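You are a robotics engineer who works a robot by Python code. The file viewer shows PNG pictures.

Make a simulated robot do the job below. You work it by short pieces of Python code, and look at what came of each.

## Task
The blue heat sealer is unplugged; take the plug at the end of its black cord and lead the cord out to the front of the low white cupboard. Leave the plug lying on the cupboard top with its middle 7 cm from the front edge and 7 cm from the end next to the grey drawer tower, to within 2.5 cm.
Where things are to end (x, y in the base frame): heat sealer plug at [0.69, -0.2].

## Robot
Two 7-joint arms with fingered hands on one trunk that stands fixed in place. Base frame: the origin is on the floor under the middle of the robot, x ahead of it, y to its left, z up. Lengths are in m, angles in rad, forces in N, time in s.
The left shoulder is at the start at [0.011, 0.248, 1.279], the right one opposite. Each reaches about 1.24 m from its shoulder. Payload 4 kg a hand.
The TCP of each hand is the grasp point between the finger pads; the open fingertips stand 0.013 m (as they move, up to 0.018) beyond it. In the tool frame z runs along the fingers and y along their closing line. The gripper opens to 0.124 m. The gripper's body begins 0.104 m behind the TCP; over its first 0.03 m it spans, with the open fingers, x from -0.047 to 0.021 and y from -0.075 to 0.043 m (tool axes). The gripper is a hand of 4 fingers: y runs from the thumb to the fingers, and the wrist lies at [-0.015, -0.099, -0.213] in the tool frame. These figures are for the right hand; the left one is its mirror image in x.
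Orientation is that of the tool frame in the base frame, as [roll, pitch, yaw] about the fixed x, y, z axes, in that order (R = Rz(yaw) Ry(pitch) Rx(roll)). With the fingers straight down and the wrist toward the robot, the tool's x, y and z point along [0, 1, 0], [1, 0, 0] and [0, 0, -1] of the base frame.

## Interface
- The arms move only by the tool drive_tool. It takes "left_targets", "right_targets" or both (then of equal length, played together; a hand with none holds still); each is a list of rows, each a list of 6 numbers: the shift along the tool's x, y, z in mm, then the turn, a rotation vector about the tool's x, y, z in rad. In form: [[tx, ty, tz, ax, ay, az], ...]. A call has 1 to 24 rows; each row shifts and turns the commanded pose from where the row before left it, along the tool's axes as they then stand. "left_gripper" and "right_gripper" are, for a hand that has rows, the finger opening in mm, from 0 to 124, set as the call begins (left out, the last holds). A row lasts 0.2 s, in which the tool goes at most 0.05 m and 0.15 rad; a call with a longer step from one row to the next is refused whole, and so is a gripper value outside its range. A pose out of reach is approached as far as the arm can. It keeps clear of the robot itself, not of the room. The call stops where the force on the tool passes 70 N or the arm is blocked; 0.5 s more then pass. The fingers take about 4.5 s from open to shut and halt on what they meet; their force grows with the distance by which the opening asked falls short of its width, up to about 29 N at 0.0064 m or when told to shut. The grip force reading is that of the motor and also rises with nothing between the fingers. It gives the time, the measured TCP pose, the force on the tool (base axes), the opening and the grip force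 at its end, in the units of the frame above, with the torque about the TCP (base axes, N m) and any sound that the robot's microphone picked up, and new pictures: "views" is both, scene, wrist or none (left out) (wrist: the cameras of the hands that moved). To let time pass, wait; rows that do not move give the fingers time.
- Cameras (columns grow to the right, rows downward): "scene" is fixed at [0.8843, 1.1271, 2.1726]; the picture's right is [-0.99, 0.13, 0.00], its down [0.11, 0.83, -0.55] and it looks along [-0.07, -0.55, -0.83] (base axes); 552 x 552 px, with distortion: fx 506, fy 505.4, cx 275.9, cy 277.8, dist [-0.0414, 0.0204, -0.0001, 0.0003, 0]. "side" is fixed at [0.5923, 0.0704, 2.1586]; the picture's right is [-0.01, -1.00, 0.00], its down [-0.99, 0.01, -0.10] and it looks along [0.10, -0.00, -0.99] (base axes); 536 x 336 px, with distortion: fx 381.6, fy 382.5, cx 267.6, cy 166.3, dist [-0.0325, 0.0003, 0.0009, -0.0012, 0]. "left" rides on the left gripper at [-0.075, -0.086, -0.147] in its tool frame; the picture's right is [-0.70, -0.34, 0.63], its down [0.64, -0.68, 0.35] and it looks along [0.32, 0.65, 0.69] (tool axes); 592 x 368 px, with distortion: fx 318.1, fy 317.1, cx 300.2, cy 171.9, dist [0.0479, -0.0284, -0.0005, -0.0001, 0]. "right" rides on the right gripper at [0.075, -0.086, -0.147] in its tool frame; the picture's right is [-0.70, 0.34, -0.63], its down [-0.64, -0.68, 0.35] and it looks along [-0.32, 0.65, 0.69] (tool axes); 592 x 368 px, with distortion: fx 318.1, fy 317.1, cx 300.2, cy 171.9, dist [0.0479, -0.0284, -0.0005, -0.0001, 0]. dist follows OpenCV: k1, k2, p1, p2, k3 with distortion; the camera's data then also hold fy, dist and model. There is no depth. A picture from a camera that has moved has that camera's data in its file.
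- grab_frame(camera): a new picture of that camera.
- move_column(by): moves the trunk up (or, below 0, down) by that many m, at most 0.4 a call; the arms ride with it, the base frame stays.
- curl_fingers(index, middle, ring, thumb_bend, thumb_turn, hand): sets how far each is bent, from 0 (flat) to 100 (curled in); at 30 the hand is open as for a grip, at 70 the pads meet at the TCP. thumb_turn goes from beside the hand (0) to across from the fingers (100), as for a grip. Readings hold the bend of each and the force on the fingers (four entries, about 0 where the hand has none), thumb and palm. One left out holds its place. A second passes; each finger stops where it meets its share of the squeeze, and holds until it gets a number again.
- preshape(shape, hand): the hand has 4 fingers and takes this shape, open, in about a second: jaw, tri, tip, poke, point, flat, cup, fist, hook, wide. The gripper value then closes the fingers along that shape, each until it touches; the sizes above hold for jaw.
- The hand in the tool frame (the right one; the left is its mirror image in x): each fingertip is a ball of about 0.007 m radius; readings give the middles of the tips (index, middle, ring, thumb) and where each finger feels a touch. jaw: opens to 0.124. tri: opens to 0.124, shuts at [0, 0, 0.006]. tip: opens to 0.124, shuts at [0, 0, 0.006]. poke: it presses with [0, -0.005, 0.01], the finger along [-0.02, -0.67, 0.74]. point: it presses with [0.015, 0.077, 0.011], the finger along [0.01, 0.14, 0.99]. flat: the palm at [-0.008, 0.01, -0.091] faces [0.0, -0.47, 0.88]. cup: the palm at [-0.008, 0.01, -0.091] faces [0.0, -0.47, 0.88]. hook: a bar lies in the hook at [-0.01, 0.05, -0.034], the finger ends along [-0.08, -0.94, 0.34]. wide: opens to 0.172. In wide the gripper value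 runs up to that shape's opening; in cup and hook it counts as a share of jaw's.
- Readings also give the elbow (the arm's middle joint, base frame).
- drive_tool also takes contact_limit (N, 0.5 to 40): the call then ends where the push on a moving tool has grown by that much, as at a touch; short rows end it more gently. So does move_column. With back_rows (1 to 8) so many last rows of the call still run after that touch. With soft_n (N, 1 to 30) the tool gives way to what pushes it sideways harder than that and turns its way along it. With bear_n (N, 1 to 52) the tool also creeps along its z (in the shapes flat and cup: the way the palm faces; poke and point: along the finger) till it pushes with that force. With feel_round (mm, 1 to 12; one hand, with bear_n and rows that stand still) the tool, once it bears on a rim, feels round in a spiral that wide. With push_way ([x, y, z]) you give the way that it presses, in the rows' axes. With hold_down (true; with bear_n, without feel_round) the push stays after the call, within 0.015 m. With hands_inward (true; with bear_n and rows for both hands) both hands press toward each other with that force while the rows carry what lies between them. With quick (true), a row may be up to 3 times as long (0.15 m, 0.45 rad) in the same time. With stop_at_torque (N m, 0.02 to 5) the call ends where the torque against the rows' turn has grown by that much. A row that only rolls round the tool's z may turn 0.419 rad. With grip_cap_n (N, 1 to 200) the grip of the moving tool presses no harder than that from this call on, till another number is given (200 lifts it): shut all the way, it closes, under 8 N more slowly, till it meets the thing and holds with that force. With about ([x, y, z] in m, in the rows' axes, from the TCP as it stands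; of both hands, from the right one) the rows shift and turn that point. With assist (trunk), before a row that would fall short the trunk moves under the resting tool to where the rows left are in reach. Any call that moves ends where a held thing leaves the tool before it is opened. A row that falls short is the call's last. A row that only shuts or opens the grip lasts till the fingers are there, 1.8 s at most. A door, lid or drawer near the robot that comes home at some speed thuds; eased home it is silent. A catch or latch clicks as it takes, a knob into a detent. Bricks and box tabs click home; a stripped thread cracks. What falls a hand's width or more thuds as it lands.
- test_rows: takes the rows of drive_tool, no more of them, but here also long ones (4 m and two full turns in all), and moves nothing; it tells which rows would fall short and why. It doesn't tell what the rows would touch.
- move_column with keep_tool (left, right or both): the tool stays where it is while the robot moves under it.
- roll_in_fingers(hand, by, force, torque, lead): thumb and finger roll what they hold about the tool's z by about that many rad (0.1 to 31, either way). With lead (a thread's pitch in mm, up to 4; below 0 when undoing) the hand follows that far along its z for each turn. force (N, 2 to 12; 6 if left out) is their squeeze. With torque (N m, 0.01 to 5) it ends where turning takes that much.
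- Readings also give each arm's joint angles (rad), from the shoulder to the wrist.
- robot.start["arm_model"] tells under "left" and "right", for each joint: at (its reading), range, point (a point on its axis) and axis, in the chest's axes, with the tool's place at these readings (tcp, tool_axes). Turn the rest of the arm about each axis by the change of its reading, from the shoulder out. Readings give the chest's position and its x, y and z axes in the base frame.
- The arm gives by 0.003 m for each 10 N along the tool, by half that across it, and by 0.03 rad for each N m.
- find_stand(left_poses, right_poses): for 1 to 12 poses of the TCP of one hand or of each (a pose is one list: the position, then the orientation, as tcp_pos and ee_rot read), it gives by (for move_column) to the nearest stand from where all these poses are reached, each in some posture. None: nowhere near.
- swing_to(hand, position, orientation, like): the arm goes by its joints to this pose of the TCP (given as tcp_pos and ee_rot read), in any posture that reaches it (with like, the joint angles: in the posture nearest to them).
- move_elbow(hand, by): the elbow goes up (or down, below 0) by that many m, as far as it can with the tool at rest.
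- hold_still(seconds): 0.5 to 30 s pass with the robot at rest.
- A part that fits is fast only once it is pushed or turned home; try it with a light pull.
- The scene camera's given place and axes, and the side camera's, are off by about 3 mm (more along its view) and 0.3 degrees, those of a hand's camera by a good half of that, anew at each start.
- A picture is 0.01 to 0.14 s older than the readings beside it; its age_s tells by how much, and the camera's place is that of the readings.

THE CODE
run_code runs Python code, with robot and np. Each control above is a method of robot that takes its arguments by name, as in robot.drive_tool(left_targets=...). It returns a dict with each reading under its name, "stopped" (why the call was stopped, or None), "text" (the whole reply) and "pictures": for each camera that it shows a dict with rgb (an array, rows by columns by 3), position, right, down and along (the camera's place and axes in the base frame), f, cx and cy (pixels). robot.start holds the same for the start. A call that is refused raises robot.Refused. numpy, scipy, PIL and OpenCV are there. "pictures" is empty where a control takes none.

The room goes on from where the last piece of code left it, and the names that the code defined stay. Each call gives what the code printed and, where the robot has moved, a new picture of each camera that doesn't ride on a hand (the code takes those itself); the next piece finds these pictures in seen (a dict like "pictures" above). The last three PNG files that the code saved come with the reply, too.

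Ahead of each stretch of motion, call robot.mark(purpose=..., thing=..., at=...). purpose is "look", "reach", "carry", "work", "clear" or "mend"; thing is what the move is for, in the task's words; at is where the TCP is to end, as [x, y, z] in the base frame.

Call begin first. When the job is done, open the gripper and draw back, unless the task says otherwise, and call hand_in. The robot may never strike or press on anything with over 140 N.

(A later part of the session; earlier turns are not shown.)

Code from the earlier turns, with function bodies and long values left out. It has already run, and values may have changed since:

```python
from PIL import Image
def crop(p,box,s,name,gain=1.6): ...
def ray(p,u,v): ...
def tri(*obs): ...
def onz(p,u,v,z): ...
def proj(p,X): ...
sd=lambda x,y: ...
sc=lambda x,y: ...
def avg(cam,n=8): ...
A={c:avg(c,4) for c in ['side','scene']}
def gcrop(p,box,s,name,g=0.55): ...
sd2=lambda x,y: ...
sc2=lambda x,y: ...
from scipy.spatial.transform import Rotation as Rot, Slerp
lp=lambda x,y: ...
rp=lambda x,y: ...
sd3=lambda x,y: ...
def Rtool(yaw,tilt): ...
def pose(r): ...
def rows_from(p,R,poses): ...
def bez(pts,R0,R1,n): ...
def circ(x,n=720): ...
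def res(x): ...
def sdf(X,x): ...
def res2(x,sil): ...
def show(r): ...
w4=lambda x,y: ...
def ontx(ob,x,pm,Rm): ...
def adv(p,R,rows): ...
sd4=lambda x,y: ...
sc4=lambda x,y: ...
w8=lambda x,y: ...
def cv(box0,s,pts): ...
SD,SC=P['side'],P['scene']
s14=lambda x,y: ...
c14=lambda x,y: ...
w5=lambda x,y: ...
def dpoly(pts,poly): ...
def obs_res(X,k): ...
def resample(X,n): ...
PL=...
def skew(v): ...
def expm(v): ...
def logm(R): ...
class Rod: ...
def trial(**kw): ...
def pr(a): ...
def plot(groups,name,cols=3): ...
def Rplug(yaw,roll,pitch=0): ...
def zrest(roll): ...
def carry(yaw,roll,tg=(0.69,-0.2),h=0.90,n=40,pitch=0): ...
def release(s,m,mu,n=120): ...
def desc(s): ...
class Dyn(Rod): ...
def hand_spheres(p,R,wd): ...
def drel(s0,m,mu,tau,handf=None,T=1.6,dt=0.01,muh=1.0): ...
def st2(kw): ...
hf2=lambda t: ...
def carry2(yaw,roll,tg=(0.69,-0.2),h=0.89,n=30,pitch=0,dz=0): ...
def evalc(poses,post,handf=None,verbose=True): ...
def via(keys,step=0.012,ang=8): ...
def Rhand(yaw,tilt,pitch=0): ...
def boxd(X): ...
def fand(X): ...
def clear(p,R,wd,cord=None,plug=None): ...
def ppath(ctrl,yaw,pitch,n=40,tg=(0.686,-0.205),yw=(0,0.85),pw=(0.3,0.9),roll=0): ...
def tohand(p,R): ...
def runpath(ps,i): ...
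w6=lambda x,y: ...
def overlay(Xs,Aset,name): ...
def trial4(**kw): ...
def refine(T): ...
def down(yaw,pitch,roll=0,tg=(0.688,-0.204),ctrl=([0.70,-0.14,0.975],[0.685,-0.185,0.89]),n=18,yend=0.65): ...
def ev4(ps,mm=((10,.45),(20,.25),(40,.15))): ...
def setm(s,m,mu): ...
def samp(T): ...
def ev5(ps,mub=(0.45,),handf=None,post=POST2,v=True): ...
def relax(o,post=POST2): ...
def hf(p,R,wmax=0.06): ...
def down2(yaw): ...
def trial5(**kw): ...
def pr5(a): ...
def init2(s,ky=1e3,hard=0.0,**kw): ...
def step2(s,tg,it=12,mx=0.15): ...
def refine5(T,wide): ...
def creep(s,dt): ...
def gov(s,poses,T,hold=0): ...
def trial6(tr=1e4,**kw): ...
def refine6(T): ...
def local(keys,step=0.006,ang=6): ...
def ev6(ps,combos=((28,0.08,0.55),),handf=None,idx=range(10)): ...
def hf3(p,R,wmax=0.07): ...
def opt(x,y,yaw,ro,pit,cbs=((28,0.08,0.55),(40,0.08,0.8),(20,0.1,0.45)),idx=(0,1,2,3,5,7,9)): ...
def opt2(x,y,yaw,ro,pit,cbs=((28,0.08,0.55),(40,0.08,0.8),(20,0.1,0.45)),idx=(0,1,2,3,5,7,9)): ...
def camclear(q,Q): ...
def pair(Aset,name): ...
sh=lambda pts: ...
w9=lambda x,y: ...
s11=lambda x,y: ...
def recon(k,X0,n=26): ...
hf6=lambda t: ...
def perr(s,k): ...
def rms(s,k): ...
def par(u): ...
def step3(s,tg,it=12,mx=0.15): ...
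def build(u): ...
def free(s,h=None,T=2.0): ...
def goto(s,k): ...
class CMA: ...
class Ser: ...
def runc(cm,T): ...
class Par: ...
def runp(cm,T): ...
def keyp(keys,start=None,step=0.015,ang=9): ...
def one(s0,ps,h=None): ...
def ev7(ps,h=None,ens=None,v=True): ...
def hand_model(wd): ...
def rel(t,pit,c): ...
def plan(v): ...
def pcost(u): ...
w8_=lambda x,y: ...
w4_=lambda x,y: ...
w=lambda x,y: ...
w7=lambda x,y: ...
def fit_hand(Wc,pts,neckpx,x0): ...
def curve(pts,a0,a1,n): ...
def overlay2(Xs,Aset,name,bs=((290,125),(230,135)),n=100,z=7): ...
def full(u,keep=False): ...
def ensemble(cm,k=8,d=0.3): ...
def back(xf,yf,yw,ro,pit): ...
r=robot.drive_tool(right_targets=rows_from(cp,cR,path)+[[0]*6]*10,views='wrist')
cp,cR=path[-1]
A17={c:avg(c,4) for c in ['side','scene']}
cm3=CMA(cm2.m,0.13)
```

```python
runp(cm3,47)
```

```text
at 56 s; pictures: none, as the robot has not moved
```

```python
cm3.rep(4);E10=ensemble(cm3,10,0.25)
overlay2([s.X() for s in E10[:4]],A17,'p.png',((320,130),(240,140)),70,11)
def here(keys):
    ps=keyp(keys,start=list(PL[10][0])+[20,-44,-7],step=0.008)
    q,Q=tohand(*ps[-1]);lift=max(0,2-clear(q,Q,0.06)['top'])/1000;up=0.5*np.array([0,0,1.])+0.5*Q.apply([0,0,-1.]);up/=np.linalg.norm(up)
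    print(keys,clear(q,Q,0.04),lift)
    return ps,lambda t: hand_spheres(q+[0,0,lift*min(1,t/0.85)]+up*0.05*max(0,t-0.9),Q,min(0.06,0.038+0.027*t)) if t<1.6 else None
for k in [[(0.698,-0.2,0.002,20,-44,-7)],[(0.71,-0.205,0.002,20,-44,-7)],[(0.688,-0.2,0.002,20,-44,-7)]]:
    o=ev7(*here(k),E10);print([q['d'] for q in o[3:]])
```

```text
612 sig 0.049
55.8 [3.7, 3.1, 10.1, 4.8, 8.7, 4.9, 3.0, 3.6, 4.8] [[7.0, 19.0], [5.0, 13.0]] 31.0 0.003 {'N': 12.5, 'fix': 0.00734, 'EI': 0.000966, 'g': 1.62, 'mf': 1.46, 'muc': 0.159, 'rest': 0.982, 'ky': 8.76, 'hard': 0.328, 'm': 14.1, 'mup': 0.155, 'mub': 0.203, 'tau': 0.01, 'ty': -0.336, 'ext': 0.00533, 'k0': 2.78, 'kN': 2.06, 'kyt': 10.0}
61.7 [5.4, 3.0, 8.5, 5.2, 8.1, 4.8, 8.4, 3.0, 4.3] [[14.0, 21.0], [6.0, 10.0]] 34.4 0.0029 {'N': 13.5, 'fix': 0.0128, 'EI': 0.000986, 'g': 1.4, 'mf': 1.6, 'muc': 0.25, 'rest': 1.03, 'ky': 8.35, 'hard': 0.369, 'm': 14.8, 'mup': 0.145, 'mub': 0.181, 'tau': 0.0112, 'ty': -0.335, 'ext': 0.00655, 'k0': 2.96, 'kN': 1.95, 'kyt': 10.0}
62.2 [4.5, 3.0, 7.5, 5.7, 8.5, 5.0, 6.1, 3.7, 4.1] [[5.0, 19.0], [12.0, 11.0]] 37.0 0.0029 {'N': 13.7, 'fix': 0.0105, 'EI': 0.00115, 'g': 1.58, 'mf': 1.46, 'muc': 0.207, 'rest': 1.0, 'ky': 9.21, 'hard': 0.299, 'm': 13.2, 'mup': 0.149, 'mub': 0.198, 'tau': 0.013, 'ty': -0.336, 'ext': 0.00547, 'k0': 2.7, 'kN': 2.4, 'kyt': 10.0}
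62.2 [4.7, 3.1, 6.7, 5.6, 8.1, 5.4, 12.1, 3.9, 4.3] [[4.0, 16.0], [8.0, 15.0]] 34.7 0.0028 {'N': 13.7, 'fix': 0.0107, 'EI': 0.00112, 'g': 1.37, 'mf': 1.99, 'muc': 0.122, 'rest': 1.04, 'ky': 10.4, 'hard': 0.406, 'm': 15.8, 'mup': 0.143, 'mub': 0.196, 'tau': 0.0117, 'ty': -0.336, 'ext': 0.00554, 'k0': 3.06, 'kN': 2.26, 'kyt': 10.0}
55.8 61.7 63.2 64.9 65.2 65.3 66.3 66.8 67.1 67.2 [(0.698, -0.2, 0.002, 20, -44, -7)] {'top': 1, 'sealer': 32, 'tower': 25, 'fan': 223, 'wall': 324} 0.007
  W [51. 38. 41. -2. -5.  3.] max 144 8 err [4, 5, 17, 6, 16, 8, 11, 18, 8, 9] ['(0.694,-0.202,0.816) y5 p0 r-115', '(0.686,-0.205,0.816) y11 p0 r-120', '(0.707,-0.205,0.813) y9 p-0 r-90']
['(0.695,-0.205,0.815) y12 p-0 r-101', '(0.705,-0.206,0.813) y11 p-0 r-90', '(0.698,-0.203,0.815) y13 p-0 r-101', '(0.700,-0.206,0.815) y10 p-4 r-90', '(0.706,-0.209,0.816) y3 p-0 r-115', '(0.698,-0.203,0.816) y6 p-0 r-120', '(0.699,-0.202,0.817) y6 p-5 r-106']
[(0.71, -0.205, 0.002, 20, -44, -7)] {'top': 1, 'sealer': 30, 'tower': 16, 'fan': 214, 'wall': 312} 0.007
  W [37. 69. 43. -2. -4.  1.] max 158 5 err [17, 12, 23, 18, 22, 19, 20, 23, 18, 22] ['(0.707,-0.206,0.815) y5 p0 r-104', '(0.702,-0.204,0.816) y6 p0 r-111', '(0.713,-0.206,0.813) y7 p-0 r-90']
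['(0.707,-0.208,0.814) y9 p-0 r-97', '(0.711,-0.206,0.813) y9 p-0 r-90', '(0.709,-0.203,0.814) y9 p-0 r-94', '(0.710,-0.204,0.817) y5 p-11 r-87', '(0.712,-0.208,0.815) y4 p-0 r-105', '(0.708,-0.202,0.816) y3 p-0 r-114', '(0.712,-0.201,0.817) y3 p-10 r-95']
[(0.688, -0.2, 0.002, 20, -44, -7)] {'top': 1, 'sealer': 39, 'tower': 30, 'fan': 228, 'wall': 334} 0.007
  W [75. 44. 43. -1. -5.  5.] max 153 12 err [11, 11, 12, 3, 11, 5, 8, 12, 4, 7] ['(0.679,-0.205,0.816) y11 p0 r-121', '(0.680,-0.206,0.816) y13 p0 r-123', '(0.701,-0.205,0.813) y11 p-0 r-90']
['(0.689,-0.204,0.815) y13 p0 r-103', '(0.699,-0.207,0.813) y14 p-0 r-90', '(0.688,-0.205,0.815) y16 p0 r-107', '(0.694,-0.207,0.814) y12 p-4 r-90', '(0.698,-0.209,0.816) y5 p0 r-122', '(0.688,-0.204,0.816) y10 p0 r-124', '(0.688,-0.207,0.816) y9 p-0 r-119']
at 56 s; pictures: p.png
```

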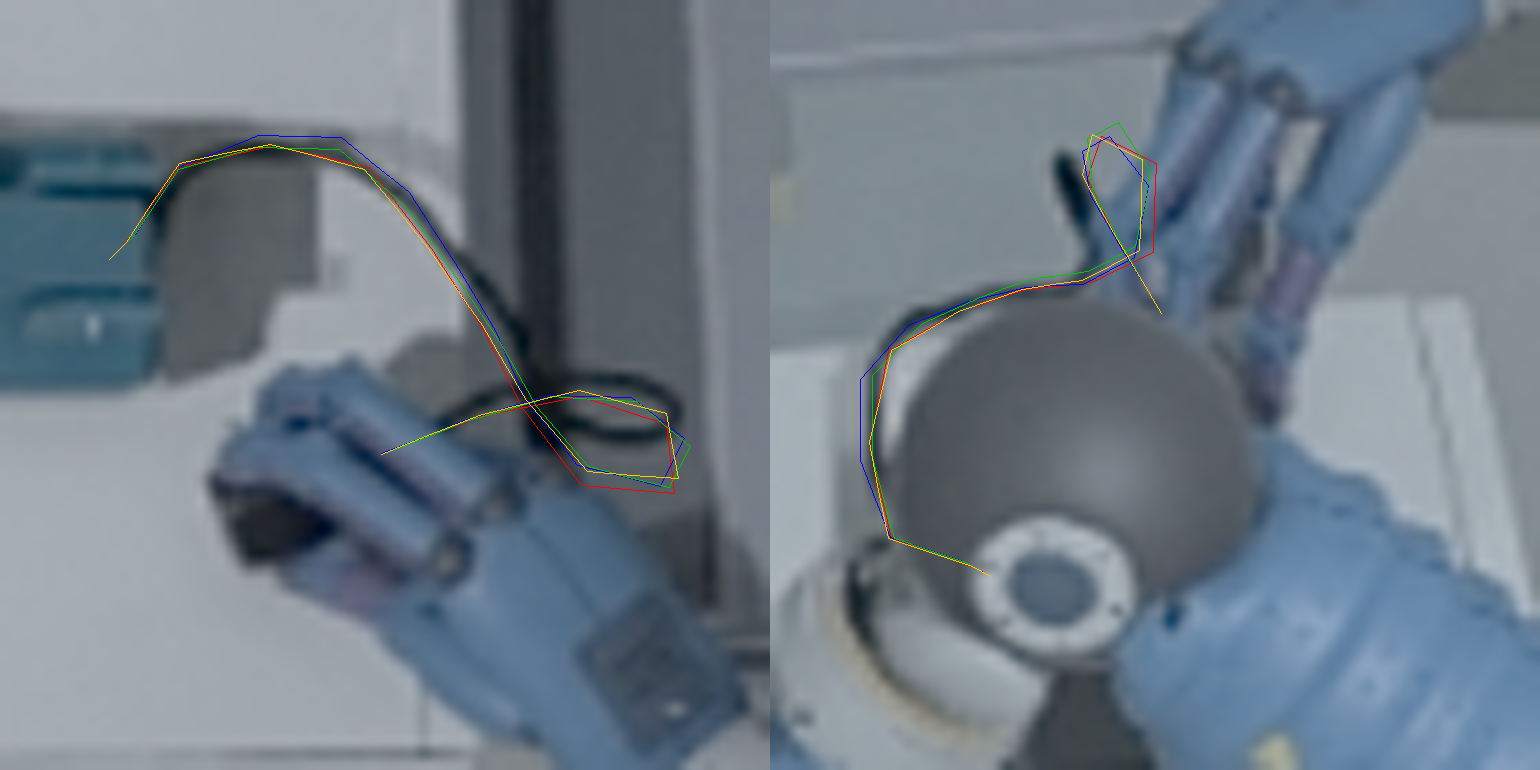

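```python
pm,Rm=pose(r);d=np.array([0.692,-0.198,0])-PL[10][0];d[2]=-0.0035;print(PL[10][0],d,(pm+Rm.apply(r['right_fingertips'][3])).round(4))
robot.mark(purpose='carry',thing='heat sealer plug',at=(pm+d).round(3).tolist())
path=[(cp+d*s_,cR) for s_ in (0.55,1.0)]
r=robot.drive_tool(right_targets=rows_from(cp,cR,path));cp,cR=path[-1];print(r['right_tcp_pos'],r['right_force'])
robot.mark(purpose='clear',thing='heat sealer plug',at=(pm+d+[0,0,0.007]).round(3).tolist())
path=[(cp+np.array([0,0,z/1000]),cR) for z in (0.3,1.8,3.8,5.8,7,7)]
r=robot.drive_tool(right_targets=rows_from(cp,cR,path),right_gripper=60,views='wrist');cp,cR=path[-1];show(r)
W18=avg('right',2);gcrop(W18,(130,130,470,368),4,'w.png',0.55)
A18={c:avg(c,3) for c in ['side','scene']};overlay2([],A18,'q.png',((320,130),(240,140)),70,11)
```

```text
[ 0.69898039 -0.19871534  0.83370883] [-0.00698039  0.00071534 -0.0035    ] [ 0.6757 -0.2094  0.8139]
[0.6844, -0.2038, 0.8319] [-0.6, 0.0, -0.9]
stopped None
time_s: 59.1
right_tcp_pos: [0.6838, -0.2038, 0.8398]
right_ee_rot: [2.463, -0.209, 2.216]
right_force: [-0.3, -0.1, -0.2]
right_ft_torque: [-0.04, 0.03, 0.01]
right_grip_width: 0.0636
right_grip_force: 0.0
right_shape: tri
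right_bend: [51.0, 51.0, 95.0, 48.0, 100.0]
right_finger forces: [0.0, 0.0, 0.0, 0.0, 0.0, 0.0]
right_fingertips: [[0.0096, 0.0367, 0.0045], [-0.0092, 0.0377, 0.0046], [-0.024, -0.0099, -0.0675], [0.0, -0.0425, 0.0051]]
right_joint angles: [0.077, 0.41, -0.096, 1.927, 1.127, -0.747, -0.443]
right_elbow: [0.0808, -0.4512, 0.8048]
right joints allow a turn about the tool's z of: [0.698, -3.316]
at 59 s; pictures: scene, side, w.png, q.png
```

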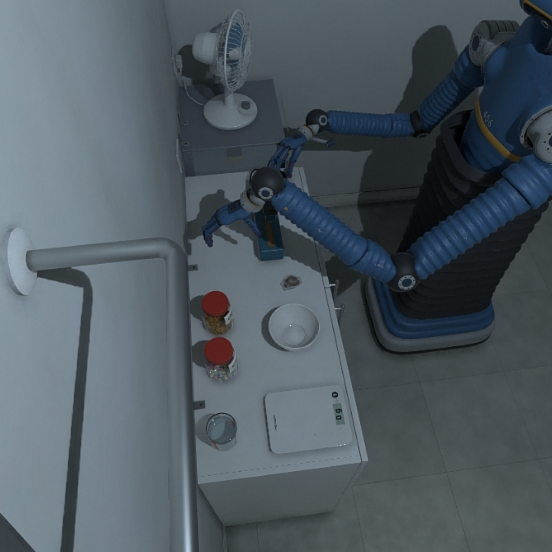

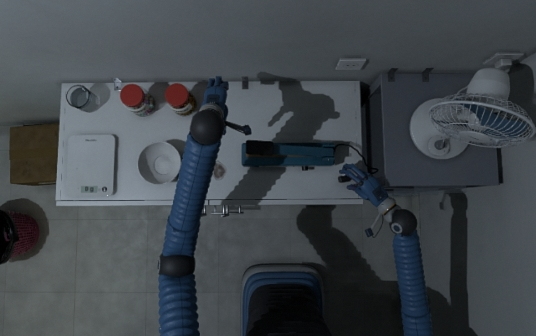

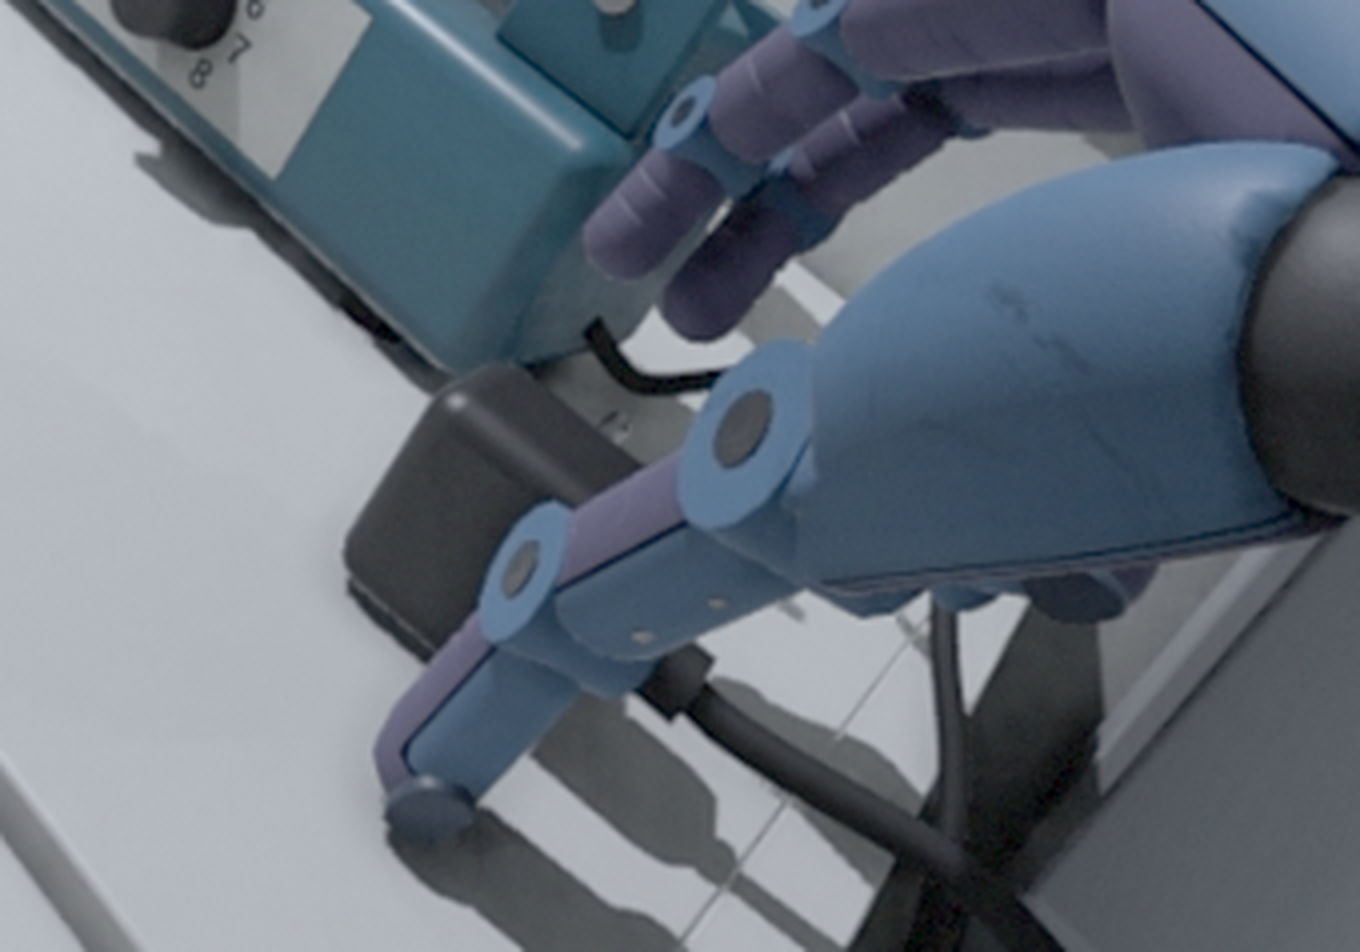

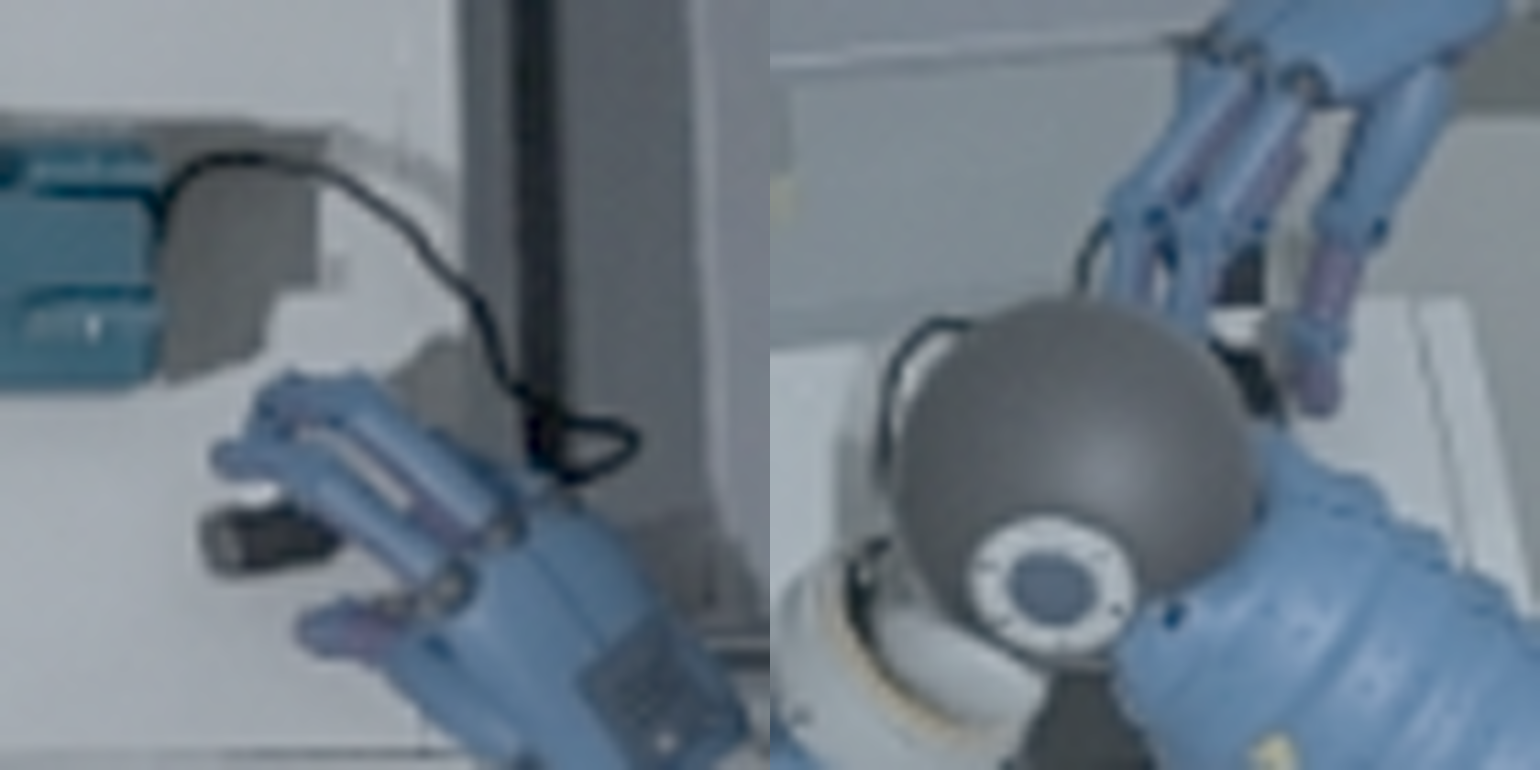

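```python
pm,Rm=pose(r);off=cp-pm
end=pm+np.array([-0.12,-0.04,0.17])
pk=bez([pm,pm+[-0.025,-0.004,0.075],end],cR,Rtool(20,15),10)
sl=Slerp([0,1],Rot.concatenate([cR,Rtool(20,15)]));pk=[(p,sl(u)) for (p,_),u in zip(pk,[0,0,.05,.17,.33,.5,.67,.82,.94,1])]
pl=np.r_[0.69,-0.196,0.814,Rplug(8,-90,0).as_matrix().shape[0]*0+Rplug(8,-89,0).as_euler('xyz')]
cs_=[clear(p,R,min(.124,0.066+0.0055*(i+1)),None,pl) for i,(p,R) in enumerate(pk)];print(cs_[:4])
if min(min(c.values()) for c in cs_)>1:
    robot.mark(purpose='clear',thing='heat sealer plug',at=end.round(3).tolist())
    path=[(p+off,R) for p,R in pk]
    r=robot.drive_tool(right_targets=rows_from(cp,cR,path),right_gripper=124,views='wrist');cp,cR=path[-1];show(r)
    W19=avg('right',2);gcrop(W19,(0,0,592,368),2,'w.png',0.6)
    A19={c:avg(c,4) for c in ['side','scene']};overlay2([],A19,'q.png',((310,135),(245,145)),75,10)
```

```text
[{'top': 11, 'sealer': 30, 'tower': 43, 'fan': 219, 'wall': 324, 'plug': 22}, {'top': 25, 'sealer': 43, 'tower': 58, 'fan': 214, 'wall': 329, 'plug': 32}, {'top': 45, 'sealer': 57, 'tower': 72, 'fan': 210, 'wall': 337, 'plug': 50}, {'top': 68, 'sealer': 74, 'tower': 89, 'fan': 209, 'wall': 347, 'plug': 77}]
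stopped None
time_s: 61.6
right_tcp_pos: [0.5638, -0.2458, 1.0091]
right_ee_rot: [2.873, -0.004, 1.922]
right_force: [-0.2, 0.3, -0.2]
right_ft_torque: [0.0, -0.02, 0.02]
right_grip_width: 0.1239
right_grip_force: 0.0
right_shape: tri
right_bend: [30.0, 30.0, 95.0, 30.0, 98.0]
right_finger forces: [0.1, 0.0, 0.1, 0.2, 0.0, 0.1]
right_fingertips: [[0.0082, 0.0686, 0.0049], [-0.0076, 0.0687, 0.0048], [-0.024, -0.0099, -0.0675], [-0.0003, -0.0685, 0.0021]]
right_joint angles: [0.232, 0.513, -0.082, 2.419, 0.595, -1.543, 0.22]
right_elbow: [0.1478, -0.5015, 0.8415]
right joints allow a turn about the tool's z of: [1.047, -4.014]
at 62 s; pictures: scene, side, w.png, q.png
```

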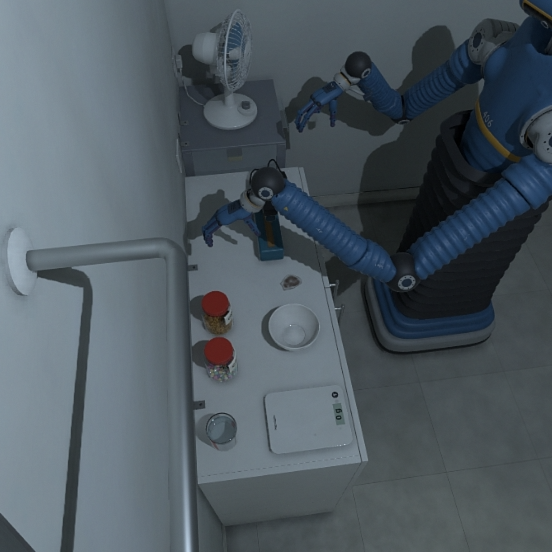

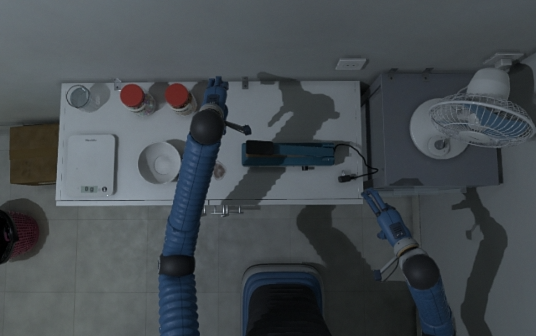

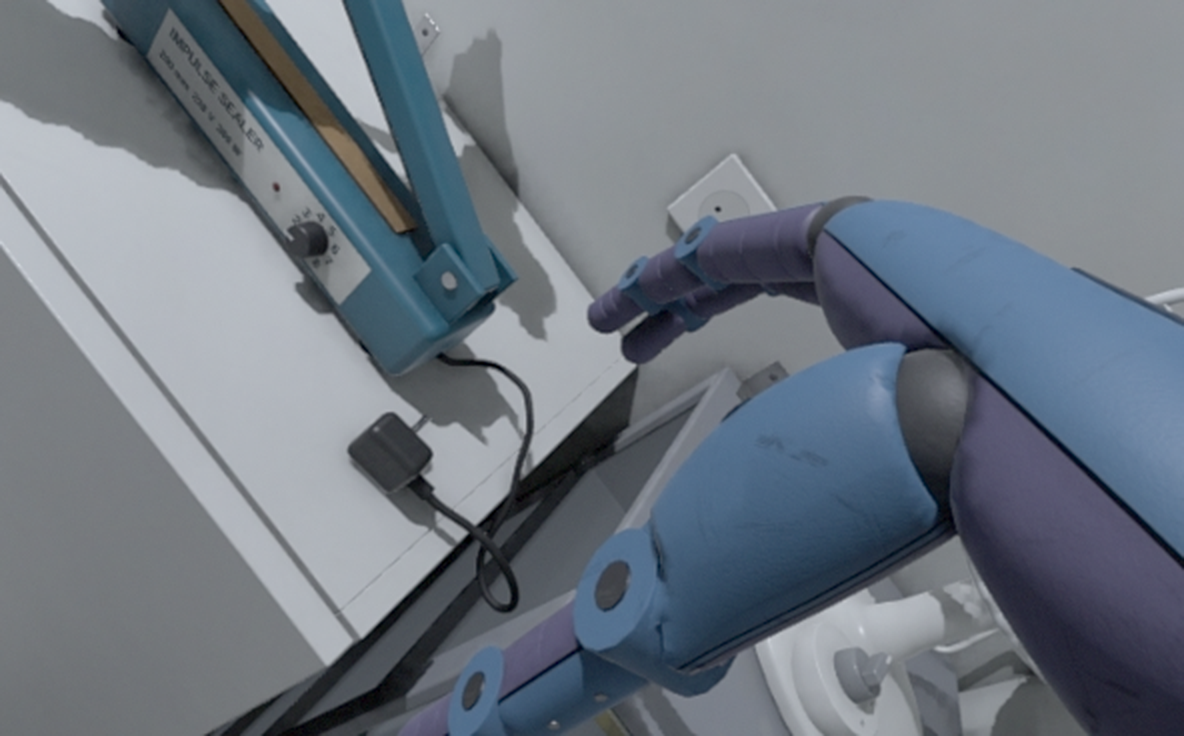

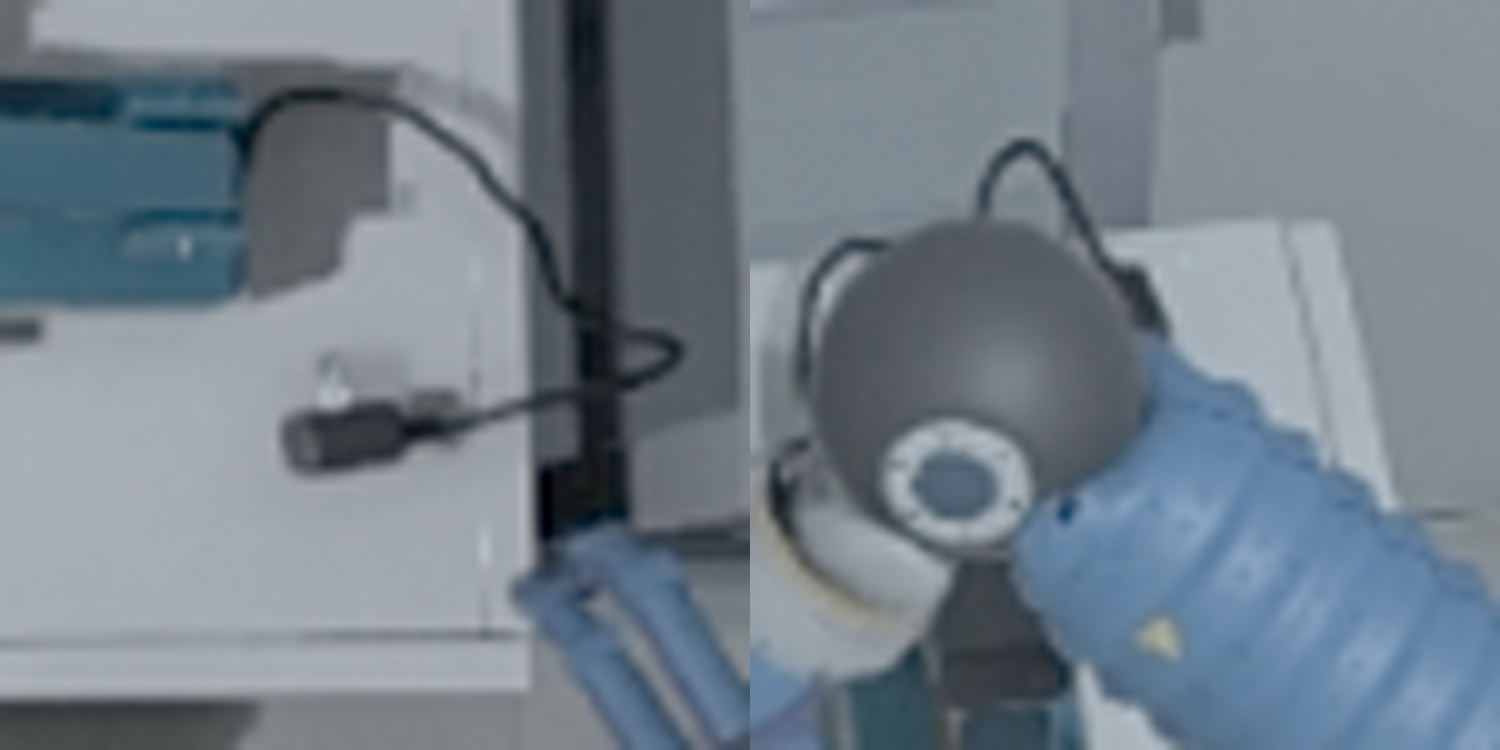

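```python
s10=lambda x,y:(SD,310+(x+.5)/10-.5,135+(y+.5)/10-.5)
c=tri(s10(345,437),(W19,(390+.5)/2-.5,(453+.5)/2-.5));print('plug middle',c)
print('edge corner',tri(s10(530,635),(W19,(360+.5)/2-.5,(639+.5)/2-.5)))
r=robot.hold_still(seconds=5);print(r['time_s'])
W20=avg('right',3);A20=avg('side',4)
def cen(Wc):
    g=Wc['rgb'].mean(2)[200:250,168:222];m=g<0.5*np.median(g);yy,xx=np.nonzero(m);return round(xx.mean(),2),round(yy.mean(),2),int(m.sum())
print(cen(W19),cen(W20))
a=A['side']['rgb'];b=A20['rgb']*a.mean()/A20['rgb'].mean()
Image.fromarray(np.vstack([np.clip(b*1.4,0,255),np.clip(np.abs(a-b)*4,0,255)]).astype(np.uint8)).resize((1072,1344)).save('d.png')
```

```text
plug middle (array([ 0.687 , -0.1996,  0.8185]), [0.0004, 0.0004])
edge corner (array([ 0.6176, -0.2686,  0.7985]), [0.0005, 0.0005])
66.6
(np.float64(29.37), np.float64(28.88), 932) (np.float64(29.55), np.float64(29.33), 907)
at 67 s; pictures: scene, side, d.png
```

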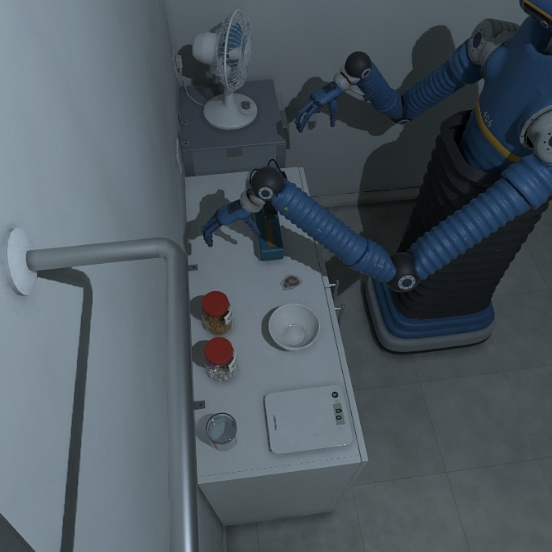

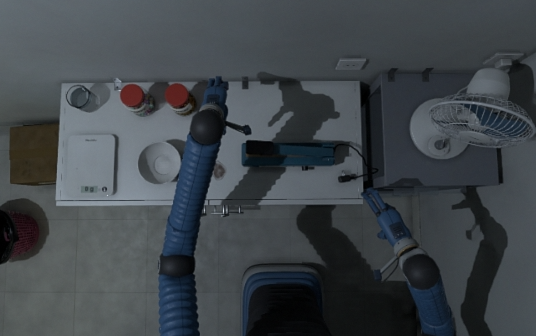

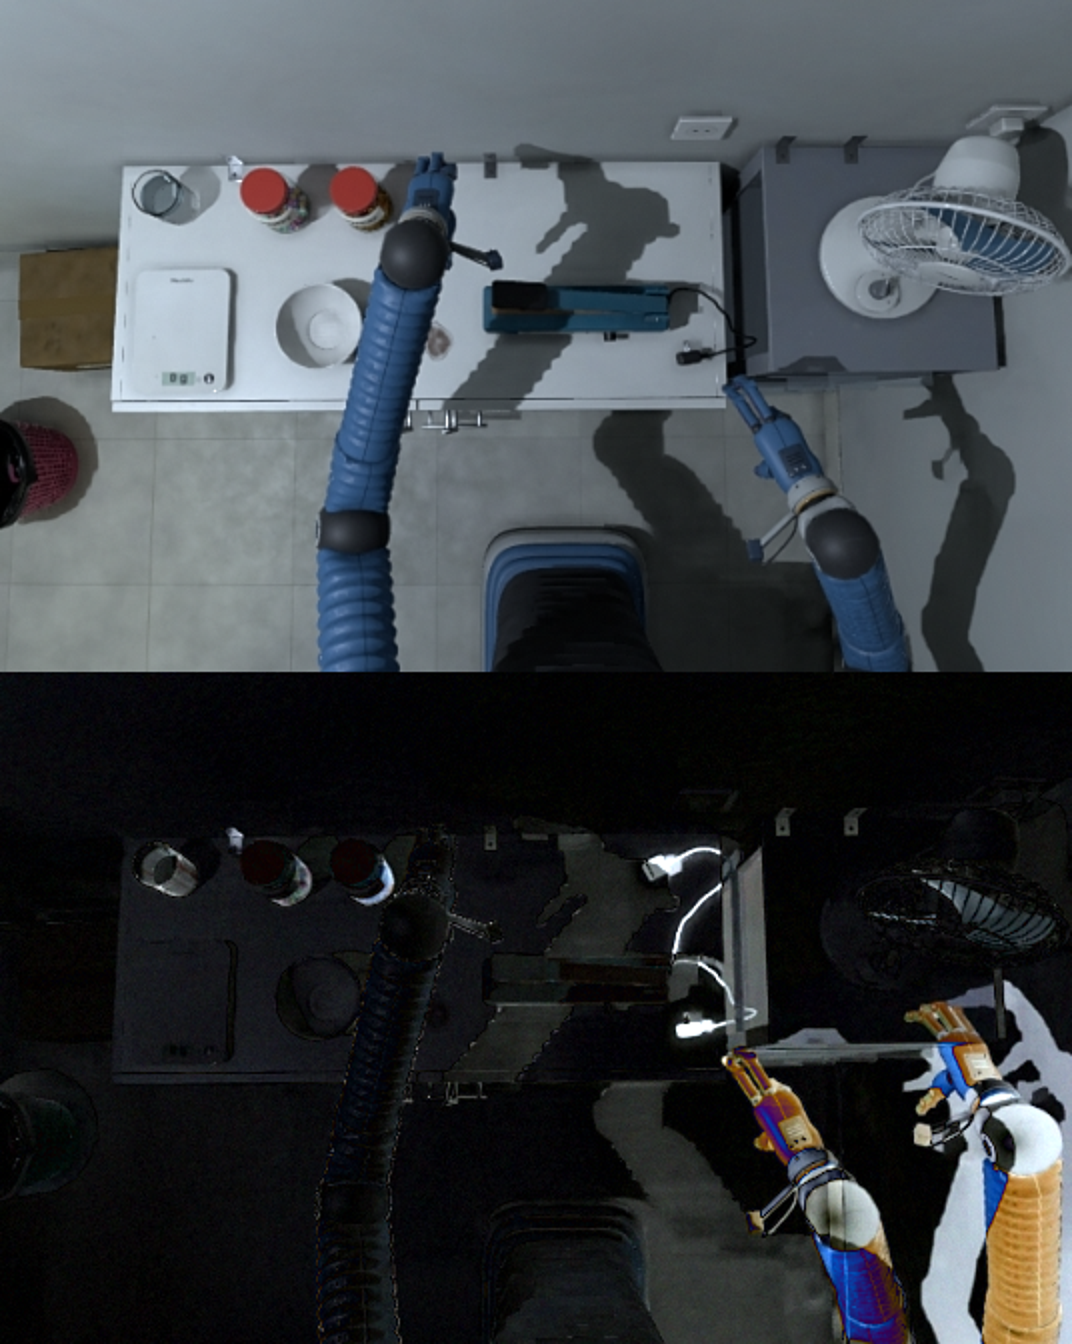

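Request:
hand_in()

```text
Handed in.
```

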